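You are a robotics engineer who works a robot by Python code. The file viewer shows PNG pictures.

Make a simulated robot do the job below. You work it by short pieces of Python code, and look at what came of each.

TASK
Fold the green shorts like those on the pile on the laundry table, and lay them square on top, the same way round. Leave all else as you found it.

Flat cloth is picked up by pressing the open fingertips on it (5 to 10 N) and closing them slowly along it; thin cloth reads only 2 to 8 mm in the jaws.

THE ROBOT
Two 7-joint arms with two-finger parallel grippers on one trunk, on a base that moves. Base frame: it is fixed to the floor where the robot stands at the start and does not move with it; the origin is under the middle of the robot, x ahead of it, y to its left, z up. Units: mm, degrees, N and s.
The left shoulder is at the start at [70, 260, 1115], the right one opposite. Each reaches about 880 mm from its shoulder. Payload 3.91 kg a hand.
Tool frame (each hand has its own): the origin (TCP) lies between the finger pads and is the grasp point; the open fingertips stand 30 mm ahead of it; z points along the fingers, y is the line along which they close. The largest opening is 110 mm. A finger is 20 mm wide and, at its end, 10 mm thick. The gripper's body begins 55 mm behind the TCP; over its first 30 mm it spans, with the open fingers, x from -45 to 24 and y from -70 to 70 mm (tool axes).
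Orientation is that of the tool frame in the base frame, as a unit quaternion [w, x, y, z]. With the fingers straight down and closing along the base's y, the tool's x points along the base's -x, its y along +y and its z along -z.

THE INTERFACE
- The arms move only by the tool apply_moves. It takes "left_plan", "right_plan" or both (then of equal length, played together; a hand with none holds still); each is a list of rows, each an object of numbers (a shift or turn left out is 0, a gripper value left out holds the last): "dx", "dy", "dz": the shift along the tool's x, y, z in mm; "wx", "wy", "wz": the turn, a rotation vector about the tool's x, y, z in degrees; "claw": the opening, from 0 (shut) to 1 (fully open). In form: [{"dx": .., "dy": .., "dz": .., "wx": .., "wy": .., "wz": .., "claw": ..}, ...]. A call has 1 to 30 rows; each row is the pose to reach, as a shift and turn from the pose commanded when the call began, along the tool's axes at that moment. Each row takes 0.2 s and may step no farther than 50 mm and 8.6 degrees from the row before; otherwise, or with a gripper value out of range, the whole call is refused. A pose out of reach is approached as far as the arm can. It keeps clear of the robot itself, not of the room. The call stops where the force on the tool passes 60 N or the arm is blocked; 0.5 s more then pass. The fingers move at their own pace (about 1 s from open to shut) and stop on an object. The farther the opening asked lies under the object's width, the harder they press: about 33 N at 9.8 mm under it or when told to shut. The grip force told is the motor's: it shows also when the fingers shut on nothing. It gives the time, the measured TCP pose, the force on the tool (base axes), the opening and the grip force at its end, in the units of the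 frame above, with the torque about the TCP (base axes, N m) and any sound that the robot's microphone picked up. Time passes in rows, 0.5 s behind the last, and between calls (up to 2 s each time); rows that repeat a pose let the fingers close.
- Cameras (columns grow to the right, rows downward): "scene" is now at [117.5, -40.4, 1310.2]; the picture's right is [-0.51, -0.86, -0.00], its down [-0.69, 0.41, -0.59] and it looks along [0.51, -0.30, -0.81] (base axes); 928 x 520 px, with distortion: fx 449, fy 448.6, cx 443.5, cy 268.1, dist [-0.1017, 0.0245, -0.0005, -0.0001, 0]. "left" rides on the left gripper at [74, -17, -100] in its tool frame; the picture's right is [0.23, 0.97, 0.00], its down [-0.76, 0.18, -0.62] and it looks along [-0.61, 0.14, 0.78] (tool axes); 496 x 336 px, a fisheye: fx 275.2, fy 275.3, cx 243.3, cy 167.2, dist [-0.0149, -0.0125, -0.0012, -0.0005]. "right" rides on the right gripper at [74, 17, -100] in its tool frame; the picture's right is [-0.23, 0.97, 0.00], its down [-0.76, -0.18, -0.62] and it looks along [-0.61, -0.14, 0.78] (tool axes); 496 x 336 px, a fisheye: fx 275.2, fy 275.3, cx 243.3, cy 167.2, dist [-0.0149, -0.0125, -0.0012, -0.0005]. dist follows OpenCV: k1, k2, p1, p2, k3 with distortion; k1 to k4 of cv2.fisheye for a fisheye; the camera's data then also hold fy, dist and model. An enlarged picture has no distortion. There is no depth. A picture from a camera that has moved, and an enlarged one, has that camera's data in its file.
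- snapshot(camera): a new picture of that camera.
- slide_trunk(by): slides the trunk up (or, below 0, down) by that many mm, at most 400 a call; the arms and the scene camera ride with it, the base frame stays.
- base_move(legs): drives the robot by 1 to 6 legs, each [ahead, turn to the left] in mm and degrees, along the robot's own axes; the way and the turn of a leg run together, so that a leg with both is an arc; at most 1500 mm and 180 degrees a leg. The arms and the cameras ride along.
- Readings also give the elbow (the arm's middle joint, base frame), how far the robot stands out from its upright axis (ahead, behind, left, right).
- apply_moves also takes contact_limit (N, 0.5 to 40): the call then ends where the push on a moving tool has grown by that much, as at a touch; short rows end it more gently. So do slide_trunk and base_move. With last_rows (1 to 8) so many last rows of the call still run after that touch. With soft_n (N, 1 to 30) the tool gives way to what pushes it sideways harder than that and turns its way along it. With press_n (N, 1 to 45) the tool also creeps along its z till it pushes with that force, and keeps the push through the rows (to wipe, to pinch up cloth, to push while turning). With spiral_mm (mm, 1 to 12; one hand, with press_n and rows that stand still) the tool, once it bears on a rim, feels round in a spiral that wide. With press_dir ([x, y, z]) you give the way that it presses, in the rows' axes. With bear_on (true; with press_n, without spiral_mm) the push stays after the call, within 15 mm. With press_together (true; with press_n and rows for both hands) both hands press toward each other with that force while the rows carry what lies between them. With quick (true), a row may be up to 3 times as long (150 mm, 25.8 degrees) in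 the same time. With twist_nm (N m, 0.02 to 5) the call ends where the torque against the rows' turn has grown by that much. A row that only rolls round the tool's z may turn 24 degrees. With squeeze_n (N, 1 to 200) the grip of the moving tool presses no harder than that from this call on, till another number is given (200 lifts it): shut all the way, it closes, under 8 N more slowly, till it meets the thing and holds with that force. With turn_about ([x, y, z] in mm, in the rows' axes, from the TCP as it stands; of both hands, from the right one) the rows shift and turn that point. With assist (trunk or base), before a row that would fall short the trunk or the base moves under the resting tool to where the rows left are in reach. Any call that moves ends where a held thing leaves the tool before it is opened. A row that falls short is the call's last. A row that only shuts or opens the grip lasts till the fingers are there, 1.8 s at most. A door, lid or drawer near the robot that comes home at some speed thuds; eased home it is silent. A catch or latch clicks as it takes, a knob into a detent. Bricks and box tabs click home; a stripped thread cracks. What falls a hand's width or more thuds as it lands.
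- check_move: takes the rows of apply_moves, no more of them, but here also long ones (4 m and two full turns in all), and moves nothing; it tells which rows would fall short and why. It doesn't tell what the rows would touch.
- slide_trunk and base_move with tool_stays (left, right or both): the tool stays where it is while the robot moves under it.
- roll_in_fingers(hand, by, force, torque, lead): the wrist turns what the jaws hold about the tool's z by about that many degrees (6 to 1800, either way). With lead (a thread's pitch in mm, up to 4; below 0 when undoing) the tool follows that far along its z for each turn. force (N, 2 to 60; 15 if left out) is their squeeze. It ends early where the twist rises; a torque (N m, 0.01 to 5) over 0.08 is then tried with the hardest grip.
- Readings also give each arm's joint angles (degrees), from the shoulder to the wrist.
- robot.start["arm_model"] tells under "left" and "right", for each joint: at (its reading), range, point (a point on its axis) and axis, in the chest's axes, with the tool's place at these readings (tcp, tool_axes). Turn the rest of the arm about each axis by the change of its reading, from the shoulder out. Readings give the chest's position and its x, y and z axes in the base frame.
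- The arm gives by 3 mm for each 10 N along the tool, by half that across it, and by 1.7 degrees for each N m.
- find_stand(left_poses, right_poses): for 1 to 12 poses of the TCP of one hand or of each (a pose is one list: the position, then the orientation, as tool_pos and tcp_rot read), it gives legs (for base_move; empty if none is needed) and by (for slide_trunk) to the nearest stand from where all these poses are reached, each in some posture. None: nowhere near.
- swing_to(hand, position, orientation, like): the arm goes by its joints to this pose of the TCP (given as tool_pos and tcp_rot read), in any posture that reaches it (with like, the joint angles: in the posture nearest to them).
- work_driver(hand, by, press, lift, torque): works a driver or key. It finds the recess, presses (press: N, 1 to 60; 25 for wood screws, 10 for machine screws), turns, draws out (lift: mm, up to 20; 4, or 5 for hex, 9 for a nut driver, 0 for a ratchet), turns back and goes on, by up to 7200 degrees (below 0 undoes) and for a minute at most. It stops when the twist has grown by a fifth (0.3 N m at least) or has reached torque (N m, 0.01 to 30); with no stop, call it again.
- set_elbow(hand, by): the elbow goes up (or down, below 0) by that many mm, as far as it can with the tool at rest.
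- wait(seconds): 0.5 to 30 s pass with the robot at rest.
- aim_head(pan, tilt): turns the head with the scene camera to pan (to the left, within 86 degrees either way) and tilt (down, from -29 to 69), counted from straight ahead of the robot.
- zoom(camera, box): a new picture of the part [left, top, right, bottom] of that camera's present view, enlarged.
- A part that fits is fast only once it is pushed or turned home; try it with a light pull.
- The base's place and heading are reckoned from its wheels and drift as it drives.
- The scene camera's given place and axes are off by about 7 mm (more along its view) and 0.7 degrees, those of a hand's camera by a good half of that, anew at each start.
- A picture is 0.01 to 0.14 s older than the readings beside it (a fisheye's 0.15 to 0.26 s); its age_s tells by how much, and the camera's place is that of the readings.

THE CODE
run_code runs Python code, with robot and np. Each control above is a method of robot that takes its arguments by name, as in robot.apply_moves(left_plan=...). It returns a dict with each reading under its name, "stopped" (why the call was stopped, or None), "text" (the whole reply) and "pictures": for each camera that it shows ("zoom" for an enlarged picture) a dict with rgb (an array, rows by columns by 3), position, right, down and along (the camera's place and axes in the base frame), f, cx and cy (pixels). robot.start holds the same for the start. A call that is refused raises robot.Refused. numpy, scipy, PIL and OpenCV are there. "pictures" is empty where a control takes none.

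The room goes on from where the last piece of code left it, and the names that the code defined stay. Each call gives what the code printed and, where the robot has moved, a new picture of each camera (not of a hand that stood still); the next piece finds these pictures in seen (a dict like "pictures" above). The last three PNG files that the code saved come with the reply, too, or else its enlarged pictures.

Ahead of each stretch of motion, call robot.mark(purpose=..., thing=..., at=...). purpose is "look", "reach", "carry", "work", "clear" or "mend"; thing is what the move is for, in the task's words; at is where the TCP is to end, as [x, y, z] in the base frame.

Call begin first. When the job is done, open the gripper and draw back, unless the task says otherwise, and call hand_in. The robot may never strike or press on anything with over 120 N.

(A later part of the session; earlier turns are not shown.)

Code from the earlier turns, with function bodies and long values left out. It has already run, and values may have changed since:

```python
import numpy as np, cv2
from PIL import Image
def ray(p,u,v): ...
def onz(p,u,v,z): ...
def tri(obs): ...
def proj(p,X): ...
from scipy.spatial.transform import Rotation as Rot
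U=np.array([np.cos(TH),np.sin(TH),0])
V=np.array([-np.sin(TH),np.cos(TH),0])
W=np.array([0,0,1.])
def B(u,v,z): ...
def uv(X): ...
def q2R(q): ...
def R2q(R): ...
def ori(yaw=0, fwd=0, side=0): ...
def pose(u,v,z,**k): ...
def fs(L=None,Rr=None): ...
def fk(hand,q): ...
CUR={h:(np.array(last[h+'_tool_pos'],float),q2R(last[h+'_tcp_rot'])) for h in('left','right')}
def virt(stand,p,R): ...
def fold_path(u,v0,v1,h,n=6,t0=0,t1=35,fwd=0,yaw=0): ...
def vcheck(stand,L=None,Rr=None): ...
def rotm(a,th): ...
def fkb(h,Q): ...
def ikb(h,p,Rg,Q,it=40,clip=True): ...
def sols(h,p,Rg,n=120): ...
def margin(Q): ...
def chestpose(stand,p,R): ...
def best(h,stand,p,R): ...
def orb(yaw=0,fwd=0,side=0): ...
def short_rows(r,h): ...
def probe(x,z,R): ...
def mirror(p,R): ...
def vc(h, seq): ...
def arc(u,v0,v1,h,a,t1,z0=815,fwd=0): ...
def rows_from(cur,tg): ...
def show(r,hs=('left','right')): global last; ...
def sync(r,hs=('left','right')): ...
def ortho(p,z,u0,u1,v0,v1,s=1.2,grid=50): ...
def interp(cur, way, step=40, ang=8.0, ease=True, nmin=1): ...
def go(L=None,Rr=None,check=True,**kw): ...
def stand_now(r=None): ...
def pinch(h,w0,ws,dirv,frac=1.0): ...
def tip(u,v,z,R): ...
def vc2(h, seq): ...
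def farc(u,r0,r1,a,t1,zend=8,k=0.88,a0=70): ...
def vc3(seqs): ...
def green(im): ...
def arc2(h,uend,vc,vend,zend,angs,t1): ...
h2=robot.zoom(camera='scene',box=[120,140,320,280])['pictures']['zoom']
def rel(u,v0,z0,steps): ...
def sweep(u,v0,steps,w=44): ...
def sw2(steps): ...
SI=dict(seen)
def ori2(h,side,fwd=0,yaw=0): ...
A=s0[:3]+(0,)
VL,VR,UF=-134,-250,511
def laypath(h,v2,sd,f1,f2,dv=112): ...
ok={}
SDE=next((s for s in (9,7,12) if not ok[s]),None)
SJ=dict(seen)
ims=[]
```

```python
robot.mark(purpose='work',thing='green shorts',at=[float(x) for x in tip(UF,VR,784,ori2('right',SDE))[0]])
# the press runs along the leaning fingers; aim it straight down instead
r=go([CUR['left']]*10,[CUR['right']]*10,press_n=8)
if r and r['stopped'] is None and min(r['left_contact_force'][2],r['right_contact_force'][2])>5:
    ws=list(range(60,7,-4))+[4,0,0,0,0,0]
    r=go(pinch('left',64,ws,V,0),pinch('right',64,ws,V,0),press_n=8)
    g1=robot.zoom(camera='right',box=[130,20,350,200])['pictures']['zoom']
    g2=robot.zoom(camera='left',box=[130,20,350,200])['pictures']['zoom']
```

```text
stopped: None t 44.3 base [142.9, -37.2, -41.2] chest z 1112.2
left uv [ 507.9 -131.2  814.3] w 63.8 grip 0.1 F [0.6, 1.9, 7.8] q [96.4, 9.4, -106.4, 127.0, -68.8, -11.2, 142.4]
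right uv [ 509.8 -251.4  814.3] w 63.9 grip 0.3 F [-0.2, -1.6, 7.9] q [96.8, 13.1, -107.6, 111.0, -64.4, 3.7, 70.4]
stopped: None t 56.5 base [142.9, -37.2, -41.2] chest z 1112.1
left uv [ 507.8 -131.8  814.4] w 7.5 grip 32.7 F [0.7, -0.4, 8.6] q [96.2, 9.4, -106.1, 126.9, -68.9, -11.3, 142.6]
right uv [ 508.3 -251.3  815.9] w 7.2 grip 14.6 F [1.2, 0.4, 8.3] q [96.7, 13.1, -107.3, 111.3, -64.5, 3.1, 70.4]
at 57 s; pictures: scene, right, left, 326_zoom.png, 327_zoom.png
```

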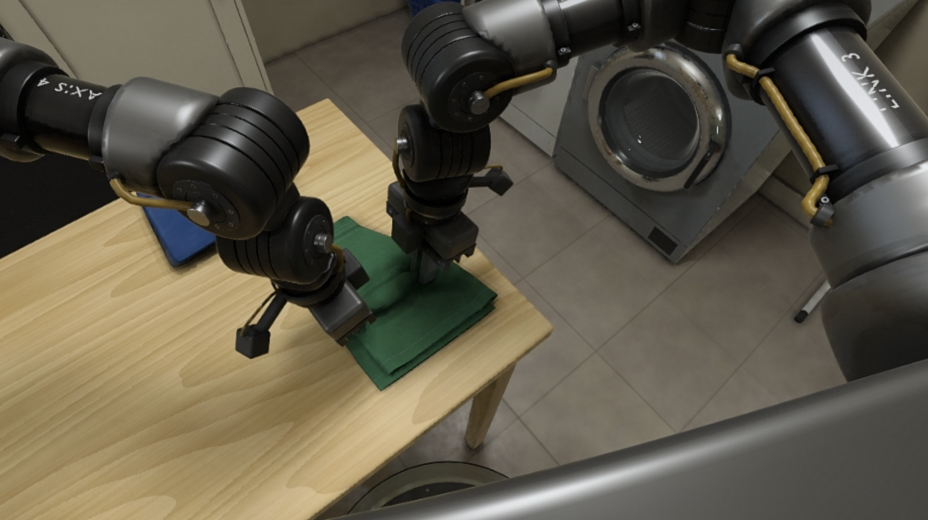

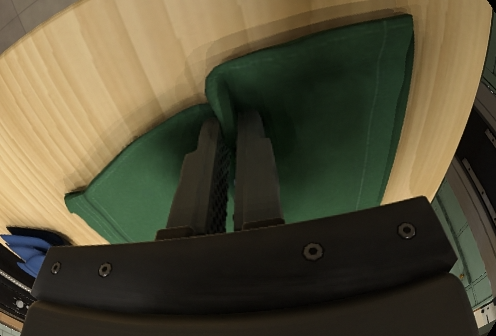

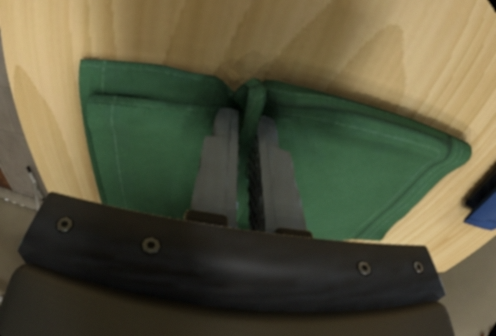

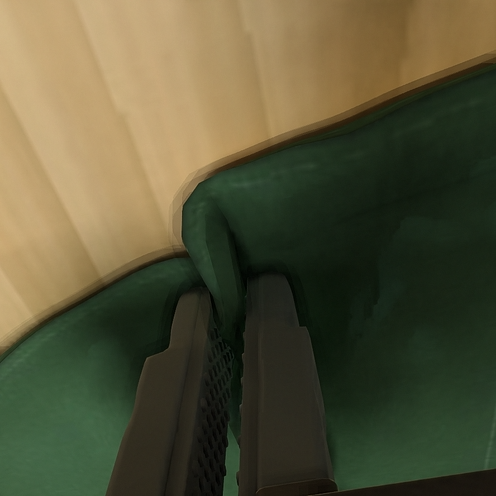

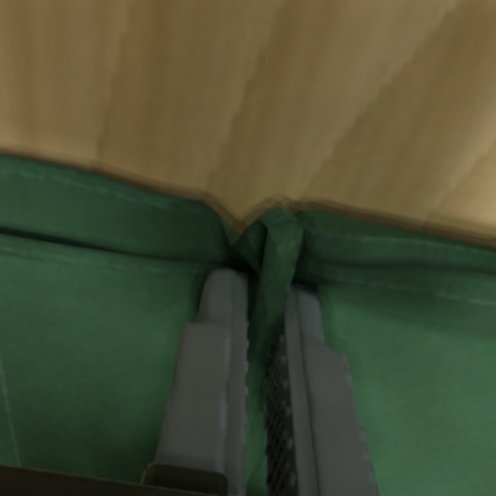

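```python
T0={h:uv(CUR[h][0]+30*CUR[h][1][:,2]) for h in CUR};print(T0)
def both(path,claw=0):
    # path: (du from the pinch, dv, tip z, forward lean)
    o={}
    for h in ('left','right'):
        o[h]=[tip(508+x[0],T0[h][1]+x[1],x[2],ori2(h,SDE,x[3]))+(claw,) for x in path]
    return o['left'],o['right']
path=[(0,0,786,0),(0,0,792,0),(1,0,806,0),(3,1,828,0),(7,3,855,1),(13,6,884,2),(22,10,912,4),(34,15,938,6),(48,21,958,8),(58,26,968,10)]
L,Rr=both(path)
robot.mark(purpose='carry',thing='green shorts',at=[float(x) for x in Rr[-1][0]])
r=go(L,Rr)
```

```text
{'left': array([ 507.86501695, -136.50922307,  784.77326037]), 'right': array([ 508.4448551 , -246.69103646,  786.25214669])}
stopped: None t 59.1 base [142.9, -37.2, -41.2] chest z 1114.5
left uv [ 564.  -106.9  994.7] w 7.5 grip 33.4 F [0.3, -0.8, -0.9] q [125.4, 16.9, -102.4, 131.4, -68.1, 11.3, 141.4]
right uv [ 562.7 -225.1  993.7] w 7.3 grip 13.4 F [0.1, -0.7, -1.0] q [114.6, 11.1, -96.0, 107.9, -68.9, 16.0, 73.4]
at 59 s; pictures: scene, right, left
```

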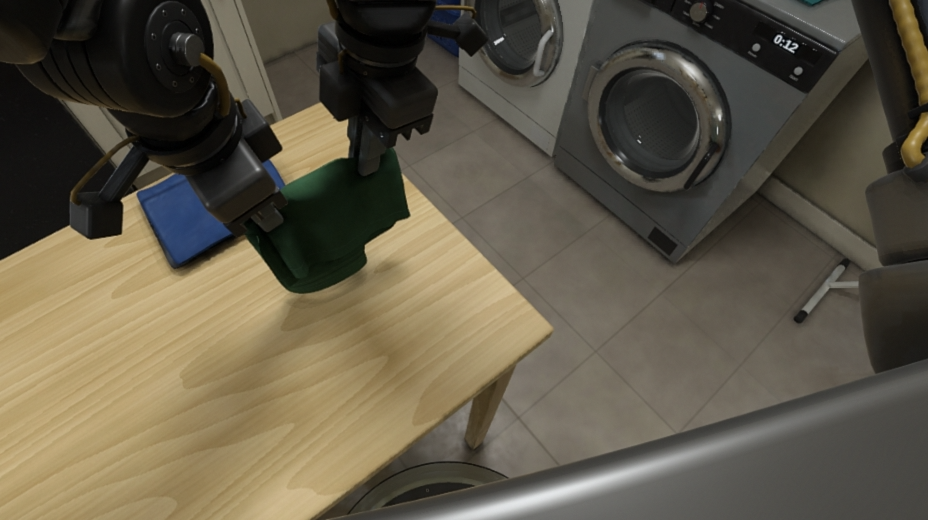

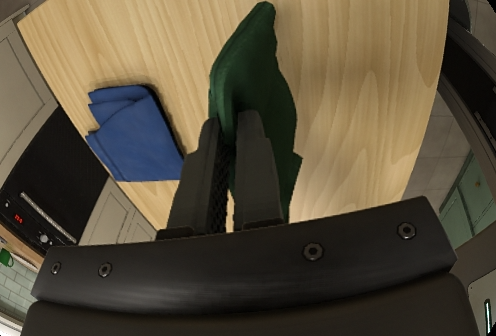

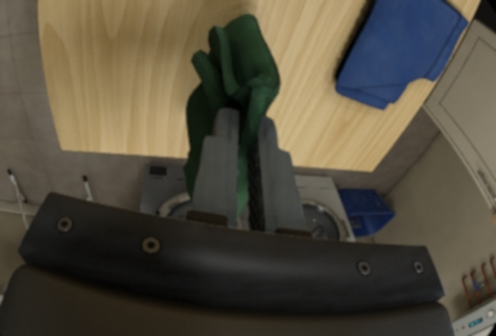

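```python
SK=dict(seen)
m0=robot.zoom(camera='scene',box=[215,130,435,310])['pictures']['zoom']
m1=robot.zoom(camera='right',box=[75,75,195,195])['pictures']['zoom']
m2=robot.zoom(camera='left',box=[325,0,475,120])['pictures']['zoom']
Image.fromarray(m0['rgb']).save('o1.png')
Image.fromarray(np.concatenate([cv2.resize(m1['rgb'],None,fx=1.5,fy=1.5),cv2.resize(m2['rgb'],None,fx=1.5,fy=1.5)],1)).save('o2.png')
Image.fromarray(np.concatenate([ortho(p,805,700,930,-210,40,s=2,grid=50) for p in (SK['left'],SK['right'],h2)],1)).save('o3.png')
```

```text
at 61 s; pictures: o1.png, o2.png, o3.png
```

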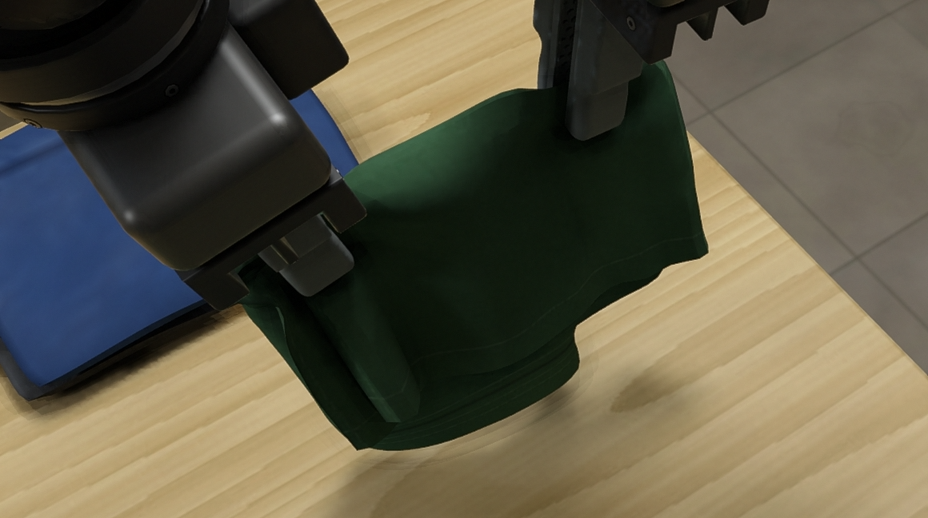

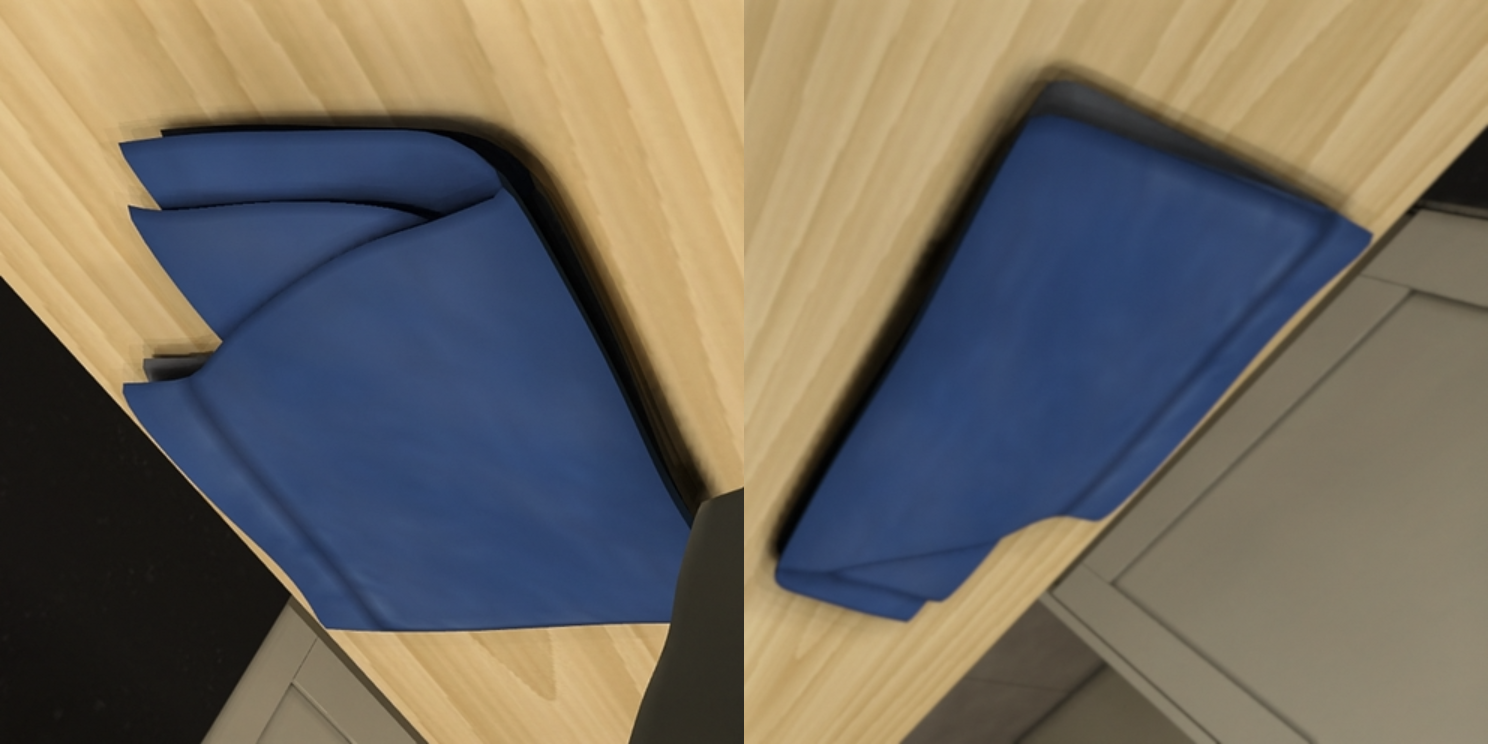

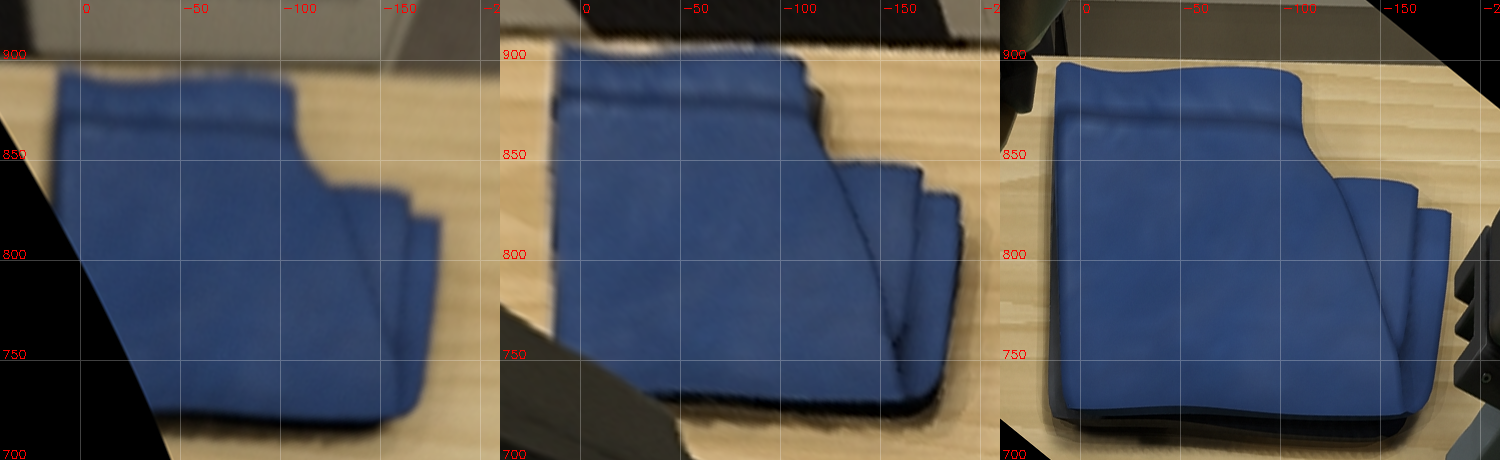

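```python
from scipy.interpolate import PchipInterpolator
def smooth(keys,n,ease=(True,True)):
    K=np.array(keys,float);d=np.r_[0,np.cumsum(np.linalg.norm(np.diff(K[:,:3],axis=0),axis=1))]
    f=PchipInterpolator(d,K);s=np.arange(1,n+1)/n
    sm=s*s*(3-2*s);s=0.35*s+0.65*sm
    return f(s*d[-1])
DV=113
keys=[(566,26,968,10),(620,46,983,17),(700,74,990,27),(780,98,989,38),(850,110,980,48),(890,DV,965,53),(905,DV,950,54)]
P=smooth(keys,16);P[:,0]-=508
L,Rr=both(P)
robot.mark(purpose='carry',thing='green shorts',at=[float(x) for x in Rr[-1][0]])
r=go(L,Rr)
m0=robot.zoom(camera='scene',box=[60,40,340,290])['pictures']['zoom']
```

```text
stopped: None t 64.9 base [142.9, -37.2, -41.2] chest z 1114.7
left uv [883.6 -18.3 962. ] w 7.0 grip 33.4 F [-0.9, -0.5, -0.7] q [114.9, 35.6, -124.3, 108.6, -60.9, -41.2, 90.5]
right uv [ 884.1 -139.4  962.3] w 6.9 grip 12.6 F [0.5, -0.1, 0.4] q [98.4, -18.4, -110.3, 46.6, -32.0, -7.6, 40.5]
at 65 s; pictures: scene, right, left, 337_zoom.png
```

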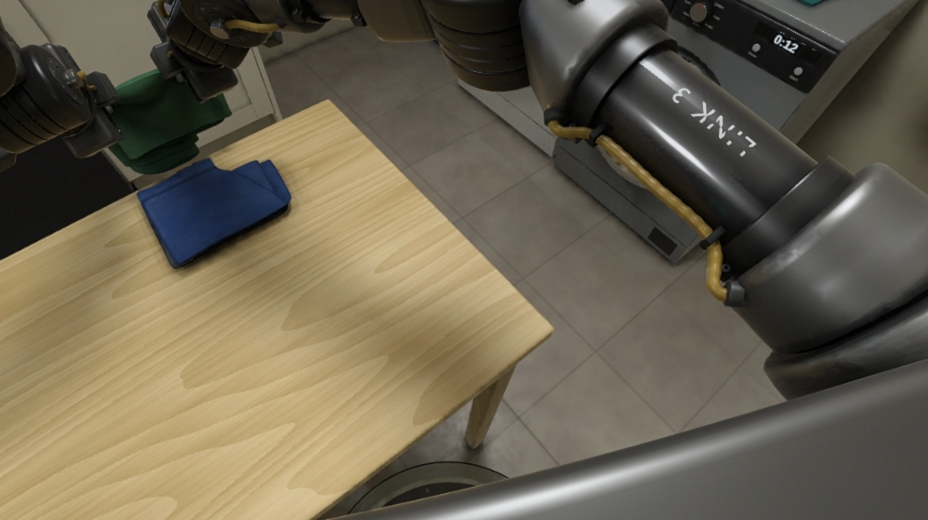

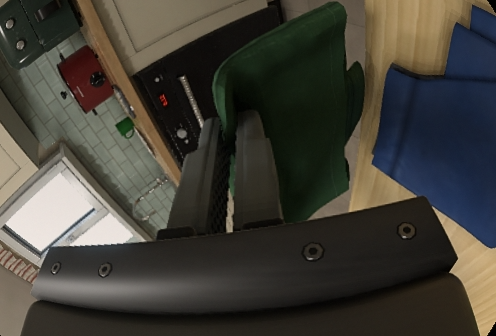

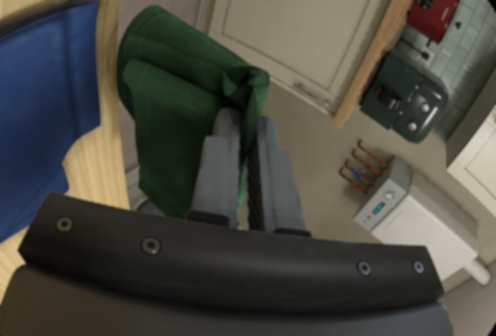

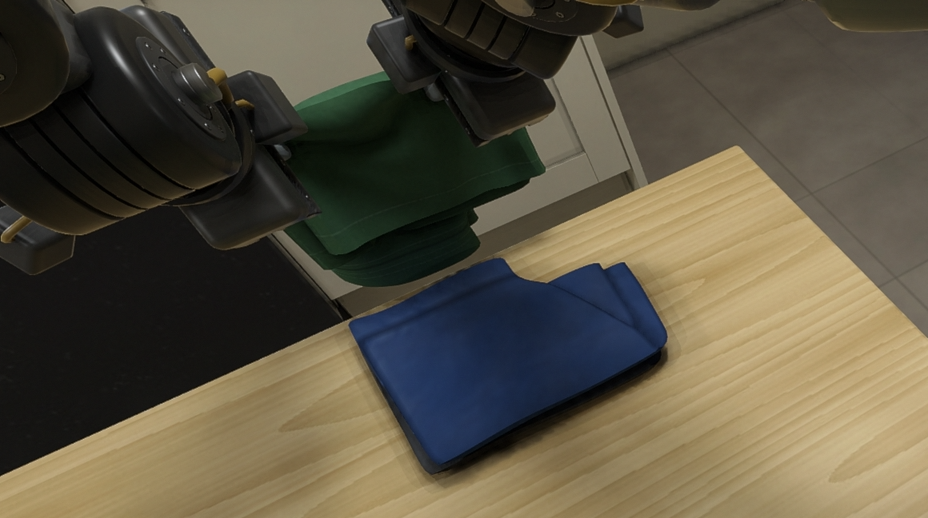

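```python
keys=[(905,DV,950,54),(893,DV,936,54),(879,DV,918,53),(862,DV,897,52),(840,DV,876,50),(813,DV,855,48),(785,DV,836,47),(753,DV,820,46)]
P=smooth(keys,18);P[:,0]-=508
L,Rr=both(P)
robot.mark(purpose='carry',thing='green shorts',at=[float(x) for x in Rr[-1][0]])
r=go(L,Rr)
m0=robot.zoom(camera='scene',box=[100,110,330,290])['pictures']['zoom']
```

```text
stopped: None t 69.1 base [142.9, -37.2, -41.2] chest z 1115.4
left uv [733.4 -20.  840. ] w 7.2 grip 33.1 F [1.7, -0.7, 4.3] q [106.6, 15.4, -137.3, 128.3, -76.6, -50.5, 141.8]
right uv [ 734.3 -138.4  839.7] w 7.5 grip 13.5 F [4.0, 0.3, 8.3] q [93.6, -5.6, -113.8, 87.2, -35.1, -32.2, 54.5]
at 69 s; pictures: scene, right, left, 341_zoom.png
```

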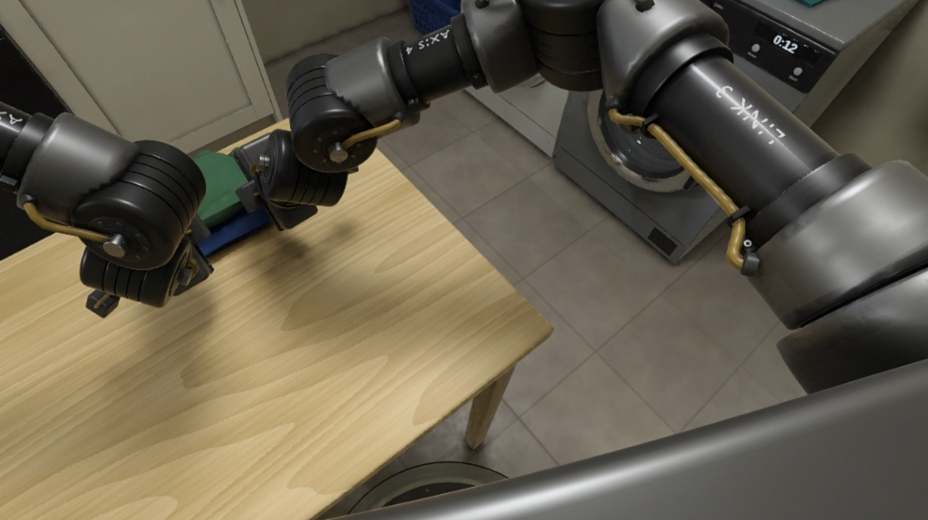

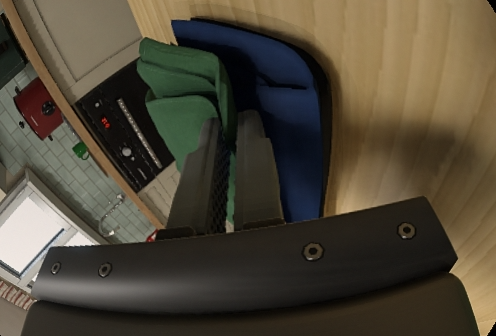

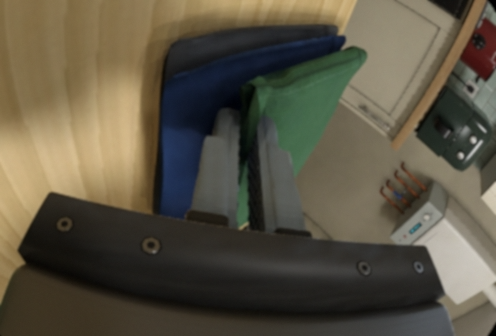

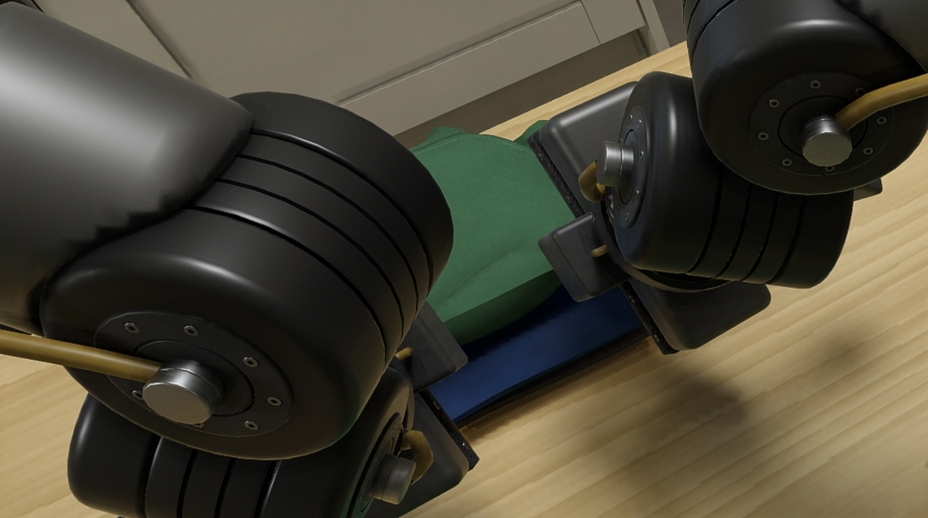

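```python
SL=dict(seen)
m1=robot.zoom(camera='right',box=[120,5,345,230])['pictures']['zoom']
m2=robot.zoom(camera='left',box=[145,5,375,230])['pictures']['zoom']
Image.fromarray(cv2.resize(m1['rgb'],None,fx=1.8,fy=1.8,interpolation=cv2.INTER_CUBIC)).save('o1.png')
Image.fromarray(cv2.resize(m2['rgb'],None,fx=1.8,fy=1.8,interpolation=cv2.INTER_CUBIC)).save('o2.png')
Image.fromarray(np.concatenate([ortho(p,z_,700,930,-210,40,s=2,grid=50) for p,z_ in ((SL['left'],815),(SL['right'],815),(m0,822))],1)).save('o3.png')
```

```text
at 69 s; pictures: o1.png, o2.png, o3.png
```

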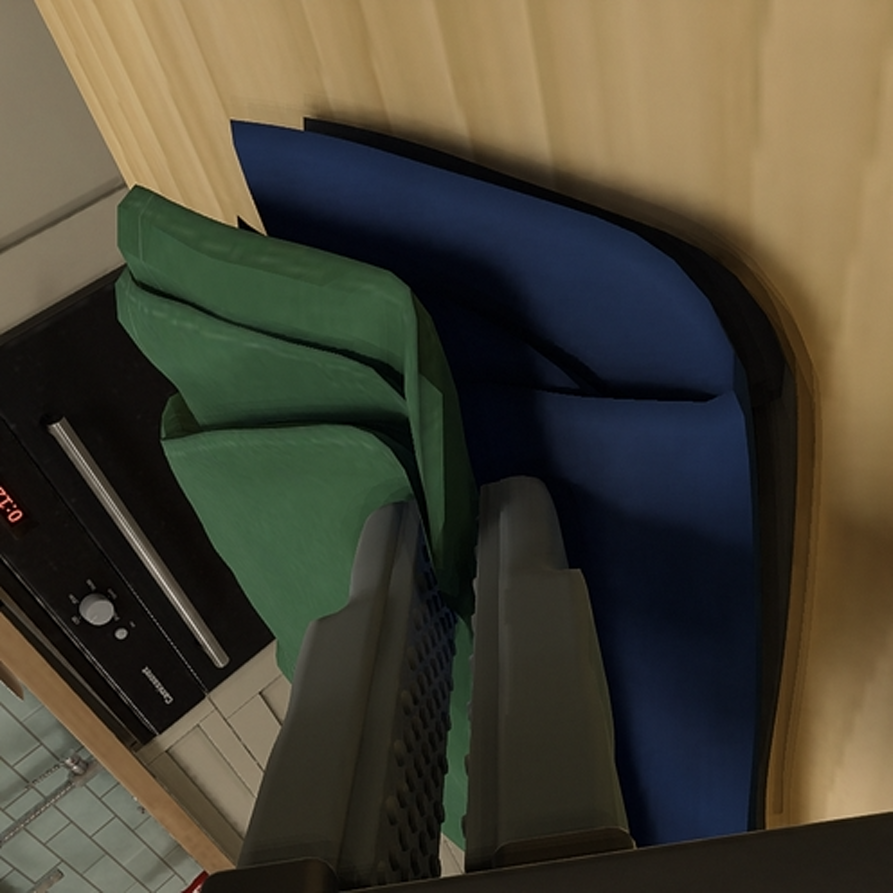

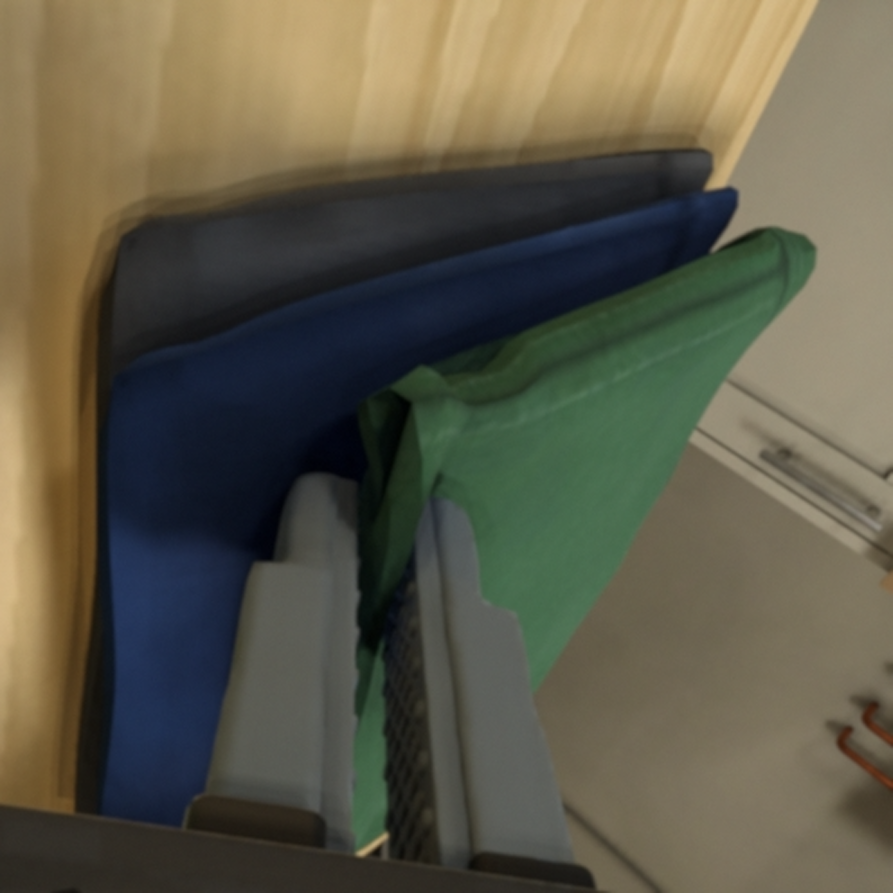

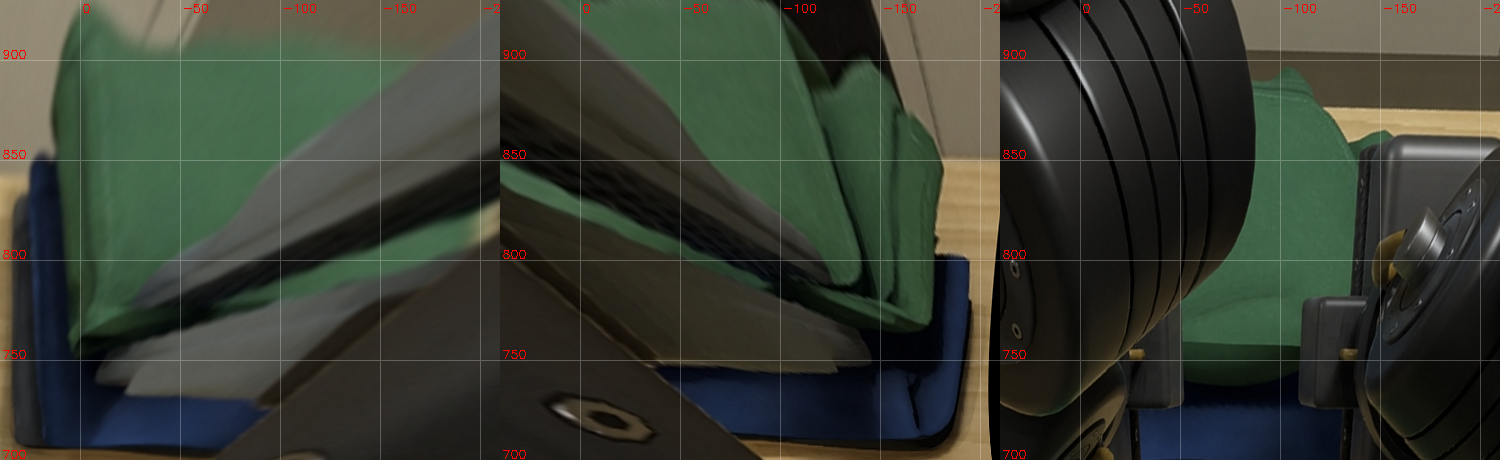

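```python
s=1.8
def t_(n,obs):
    X,e=tri(obs);print(n,uv(X).round(1),e)
t_('green waist R (lower half tip)',[(m1,178/s,396/s),(m0,447,127)])
t_('green waist R',[(m1,163/s,436/s),(m0,490,137)])
t_('green inner hem corner',[(m1,120/s,280/s),(m0,543,120)])
t_('blue outer hem corner',[(m1,232/s,121/s),(h2,659,87)])
t_('blue waist L',[(m2,736/s,191/s),(h2,154,201)])
t_('blue near L',[(m2,113/s,378/s),(h2,315,459)])
t_('blue crease',[(m1,598/s,389/s),(h2,683,205)])
t_('blue near R',[(m1,737/s,393/s),(h2,722,245)])
def onv(p,a,b,v0):
    o,d=ray(p,a,b);return uv(o+d*(v0-o@V)/(d@V)).round(1)
for v0 in (6,11,16):
    print(v0,'green waist L',onv(m2,815/s,255/s,v0),'band',onv(m2,778/s,235/s,v0),'green fold L',onv(m2,362/s,405/s,v0),'| blue',onv(m2,738/s,200/s,v0),onv(m2,113/s,378/s,v0))
for v0 in (-175,-185,-195):
    print(v0,'green hem',onv(m1,133/s,186/s,v0),'fold R',onv(m1,400/s,280/s,v0))
print('ridge top in jaws R',onv(m1,455/s,610/s,-143),'L',onv(m2,370/s,640/s,-14))
Image.fromarray(robot.zoom(camera='scene',box=[180,135,270,215])['pictures']['zoom']['rgb']).save('o1.png')
```

```text
green waist R (lower half tip) [ 914.6 -111.2  805.9] [0.5, 0.5]
green waist R [ 864.6 -126.2  828.5] [2.5, 2.5]
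green inner hem corner [ 874.4 -157.3  815.7] [2.5, 2.5]
blue outer hem corner [ 830.9 -186.6  798.3] [0.1, 0.1]
blue waist L [907.9  11.6 794.5] [1.9, 1.9]
blue near L [718.1   7.8 807.9] [4.8, 4.8]
blue crease [ 743.1 -159.   810.3] [3.8, 3.8]
blue near R [ 720.1 -162.3  806.6] [1.8, 1.8]
6 green waist L [907.4   6.  819.8] band [907.5   6.  808.8] green fold L [745.    6.  819.8] | blue [918.4   6.  790.7] [717.2   6.  800.8]
11 green waist L [888.1  11.  825.1] band [888.2  11.  814.9] green fold L [738.4  11.  825. ] | blue [898.3  11.  798.2] [712.8  11.  807.6]
16 green waist L [868.8  16.  830.4] band [868.9  16.  821.1] green fold L [731.8  16.  830.3] | blue [878.1  16.  805.8] [708.3  16.  814.3]
-175 green hem [ 871.2 -175.   805.8] fold R [ 767.6 -175.   816. ]
-185 green hem [ 830.8 -185.   821.5] fold R [ 747.  -185.   829.7]
-195 green hem [ 790.4 -195.   837.1] fold R [ 726.5 -195.   843.4]
ridge top in jaws R [ 742.  -143.   841.3] L [731.1 -14.  842.4]
at 69 s; pictures: o1.png
```

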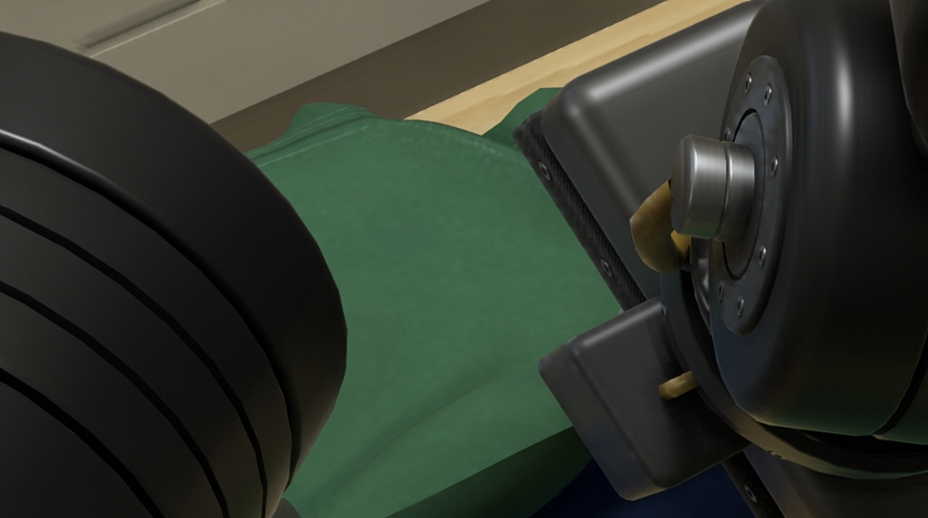

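```python
def relp(h,steps):
    out=[]
    for u_,z_,f,w,dv in steps:
        R=ori2(h,SDE,f);yv=R[:,1]*np.sign(R[:,1]@U)
        sg=1 if h=='left' else -1
        c=B(u_,T0[h][1]+DV+1+sg*dv,z_)+yv*max(w,7)/2
        out.append((c-30*R[:,2],R,w/110))
    return out
st_=[(749,820.5,46,0,0),(744,821.5,46,0,0),(740,821.5,46,0,0),(739,821,46,12,0),(739,821,46,24,0),(738,821,46,36,0),(737,821,45,48,0),
     (731,821,44,52,0),(723,821.5,43,52,0),(713,823,41,52,0),(702,826,39,52,0),(692,834,36,52,2),(684,848,32,52,8),(677,868,27,52,18),(671,890,22,52,30),(667,905,19,52,38)]
L=relp('left',st_);Rr=relp('right',st_)
robot.mark(purpose='clear',thing='green shorts',at=[float(x) for x in Rr[-1][0]])
r=go(L,Rr)
m0=robot.zoom(camera='scene',box=[100,110,330,290])['pictures']['zoom']
```

```text
stopped: None t 73.0 base [142.9, -37.2, -41.2] chest z 1116.4
left uv [682.7  20.5 936.9] w 52.2 grip 0.0 F [0.4, -0.7, 0.8] q [127.3, 37.2, -126.0, 135.7, -62.8, -8.2, 117.6]
right uv [ 683.4 -176.5  937.7] w 52.0 grip 0.0 F [0.5, 0.0, -0.3] q [107.1, -2.8, -102.6, 83.8, -60.7, 6.7, 62.3]
at 73 s; pictures: scene, right, left, 348_zoom.png
```

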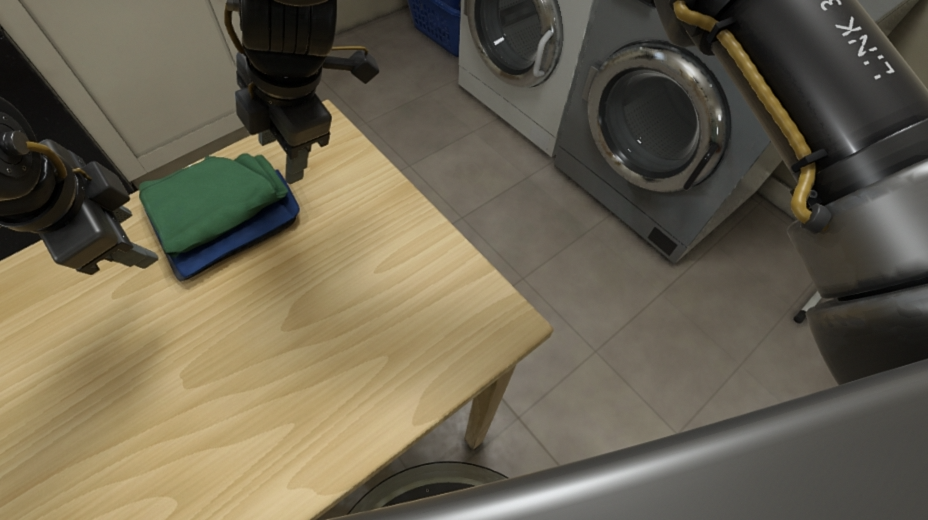

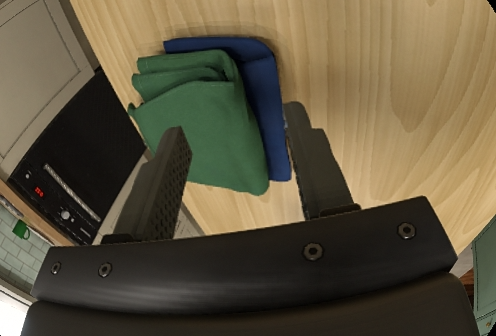

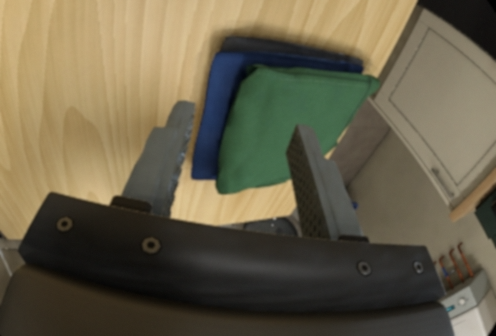

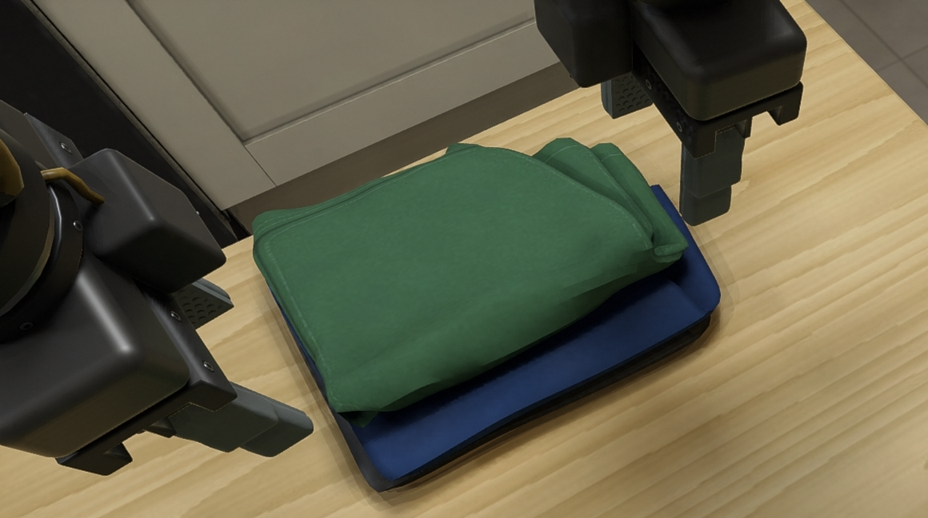

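```python
SM=dict(seen)
n0=robot.zoom(camera='scene',box=[120,140,320,290])['pictures']['zoom']
n1=robot.zoom(camera='right',box=[115,20,305,210])['pictures']['zoom']
n2=robot.zoom(camera='left',box=[185,20,390,210])['pictures']['zoom']
Image.fromarray(n0['rgb']).save('o1.png')
Image.fromarray(np.concatenate([cv2.resize(n1['rgb'],None,fx=1.6,fy=1.6,interpolation=cv2.INTER_CUBIC),cv2.resize(n2['rgb'],None,fx=1.6,fy=1.6,interpolation=cv2.INTER_CUBIC)],1)).save('o2.png')
Image.fromarray(np.concatenate([np.concatenate([ortho(p,z_,660,940,-210,40,s=2,grid=50) for p in (n2,n1,n0)],1) for z_ in (806,822)],0)).save('o3.png')
```

```text
at 73 s; pictures: o1.png, o2.png, o3.png
```

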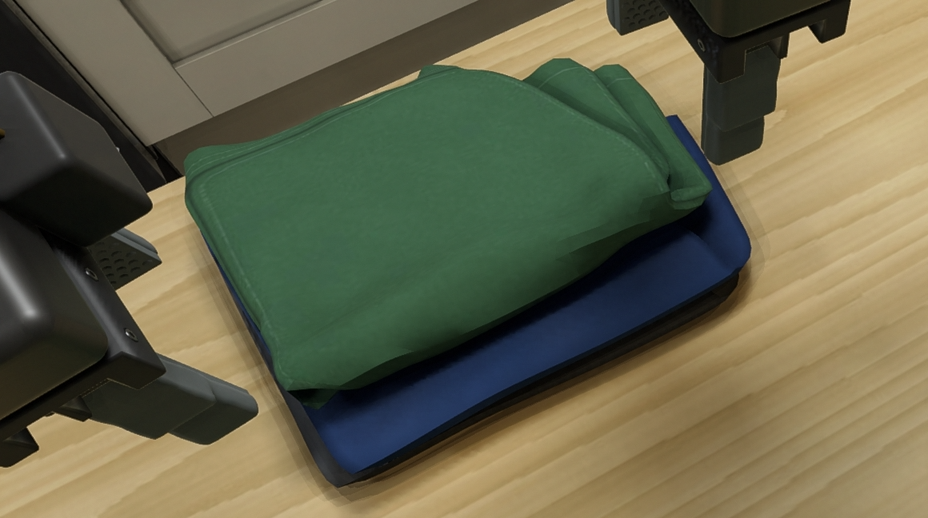

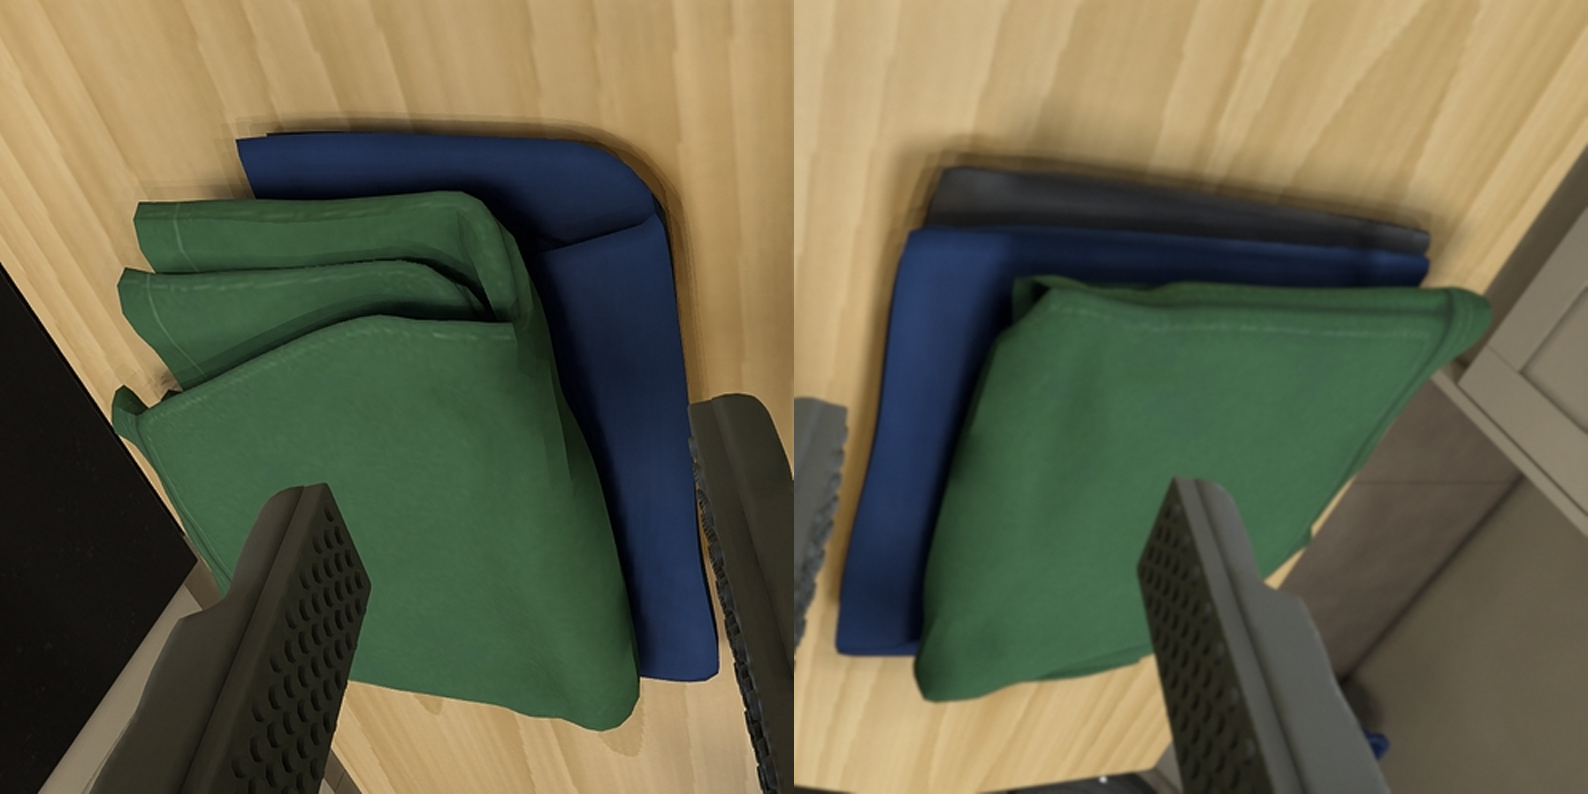

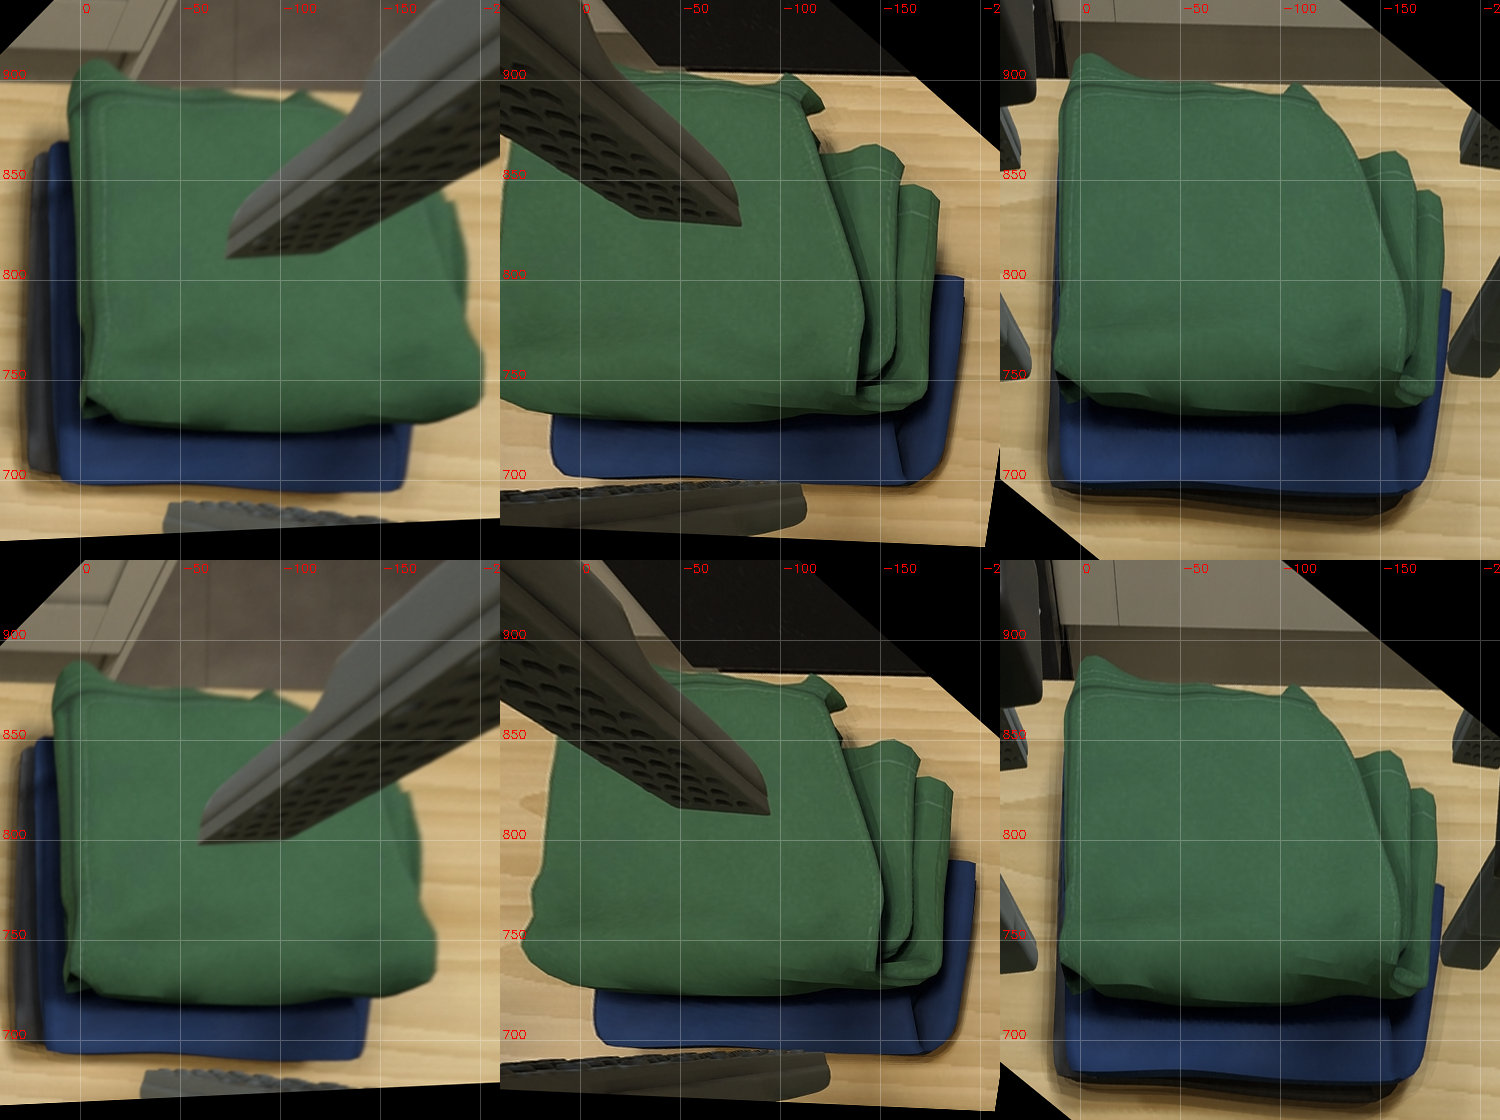

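```python
ims=[ortho(p['scene'],806,660,940,-210,40,s=2,grid=50) for p in (SI,SL,SM)]
Image.fromarray(np.concatenate(ims,1)).save('o1.png')
s=1.6
def tl(a,b): return (n2,(a-794)/s,b/s)
def tr(a,b): return (n1,a/s,b/s)
t_('blue near L',[tl(908,233),tr(716,676),(n0,348,473)])
t_('blue near R',[tl(838,648),tr(661,218),(n0,735,270)])
t_('blue hem',[tr(237,141),(n0,677,116)])
t_('blue waist L dir',[tl(1428,260),(n0,200,230)])
t_('green nose L top',[tl(1050,290),(n0,288,390)])
t_('green nose L low',[tl(1014,279),(n0,316,409)])
t_('green waist-layer end at fold R',[tr(514,323),(n0,670,190)])
t_('green outer hem',[tr(136,204),(n0,617,66)])
t_('green inner hem',[tr(124,270),(n0,568,60)])
t_('green waist R',[tr(113,425),tl(1310,545),(n0,428,66)])
t_('green waist L',[tl(1488,305),(n0,190,152)])
def sil(p,pts,v0):
    # nose outline: rays cut with planes of height
    for z_ in (815,822,830): print(z_,[uv(onz(p,a,b,z_))[:2].round().tolist() for a,b in pts])
print('nose, right cam');sil(n1,[(a/s,b/s) for a,b in [(520,250),(552,350),(590,460),(620,570),(638,680)]],0)
print('nose, left cam');sil(n2,[((a-794)/s,b/s) for a,b in [(1000,335),(970,415),(945,500),(925,600),(916,670)]],0)
print('nose, scene');sil(n0,[(345,392),(440,355),(540,300),(610,255),(690,214)],0)
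print(uv(n1['position']).round(),uv(n2['position']).round(),uv(n0['position']).round())
```

```text
blue near L [701.1   8.5 806.4] [1.6, 2.1, 0.5]
blue near R [ 697.7 -161.3  803.1] [1.0, 1.3, 0.5]
blue hem [ 808.5 -187.8  793.6] [1.5, 1.5]
blue waist L dir [873.2  12.  799.4] [0.8, 0.8]
green nose L top [731.    8.2 829.5] [0.3, 0.3]
green nose L low [725.5   4.8 818.9] [0.4, 0.4]
green waist-layer end at fold R [ 726.6 -155.7  834.5] [1.1, 1.1]
green outer hem [ 841.7 -178.9  805.1] [0.1, 0.1]
green inner hem [ 856.3 -162.   808. ] [0.3, 0.3]
green waist R [ 894.1 -109.4  809.6] [2.3, 1.5, 1.2]
green waist L [911.9  -1.3 803.5] [2.9, 2.9]
nose, right cam
815 [[730.0, -162.0], [729.0, -134.0], [726.0, -98.0], [726.0, -53.0], [730.0, 5.0]]
822 [[727.0, -166.0], [726.0, -139.0], [723.0, -104.0], [723.0, -61.0], [726.0, -5.0]]
830 [[724.0, -170.0], [722.0, -144.0], [720.0, -111.0], [719.0, -69.0], [723.0, -16.0]]
nose, left cam
815 [[727.0, -13.0], [724.0, -40.0], [722.0, -73.0], [723.0, -122.0], [726.0, -164.0]]
822 [[724.0, -9.0], [721.0, -35.0], [719.0, -67.0], [720.0, -114.0], [723.0, -155.0]]
830 [[720.0, -4.0], [717.0, -29.0], [716.0, -60.0], [717.0, -105.0], [720.0, -144.0]]
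nose, scene
815 [[731.0, -7.0], [724.0, -44.0], [724.0, -88.0], [728.0, -122.0], [727.0, -160.0]]
822 [[724.0, -8.0], [717.0, -44.0], [717.0, -88.0], [721.0, -121.0], [720.0, -158.0]]
830 [[716.0, -9.0], [709.0, -45.0], [710.0, -88.0], [713.0, -121.0], [712.0, -157.0]]
[ 638. -267. 1015.] [ 639.  107. 1015.] [ 251.  -74. 1305.]
at 73 s; pictures: o1.png
```

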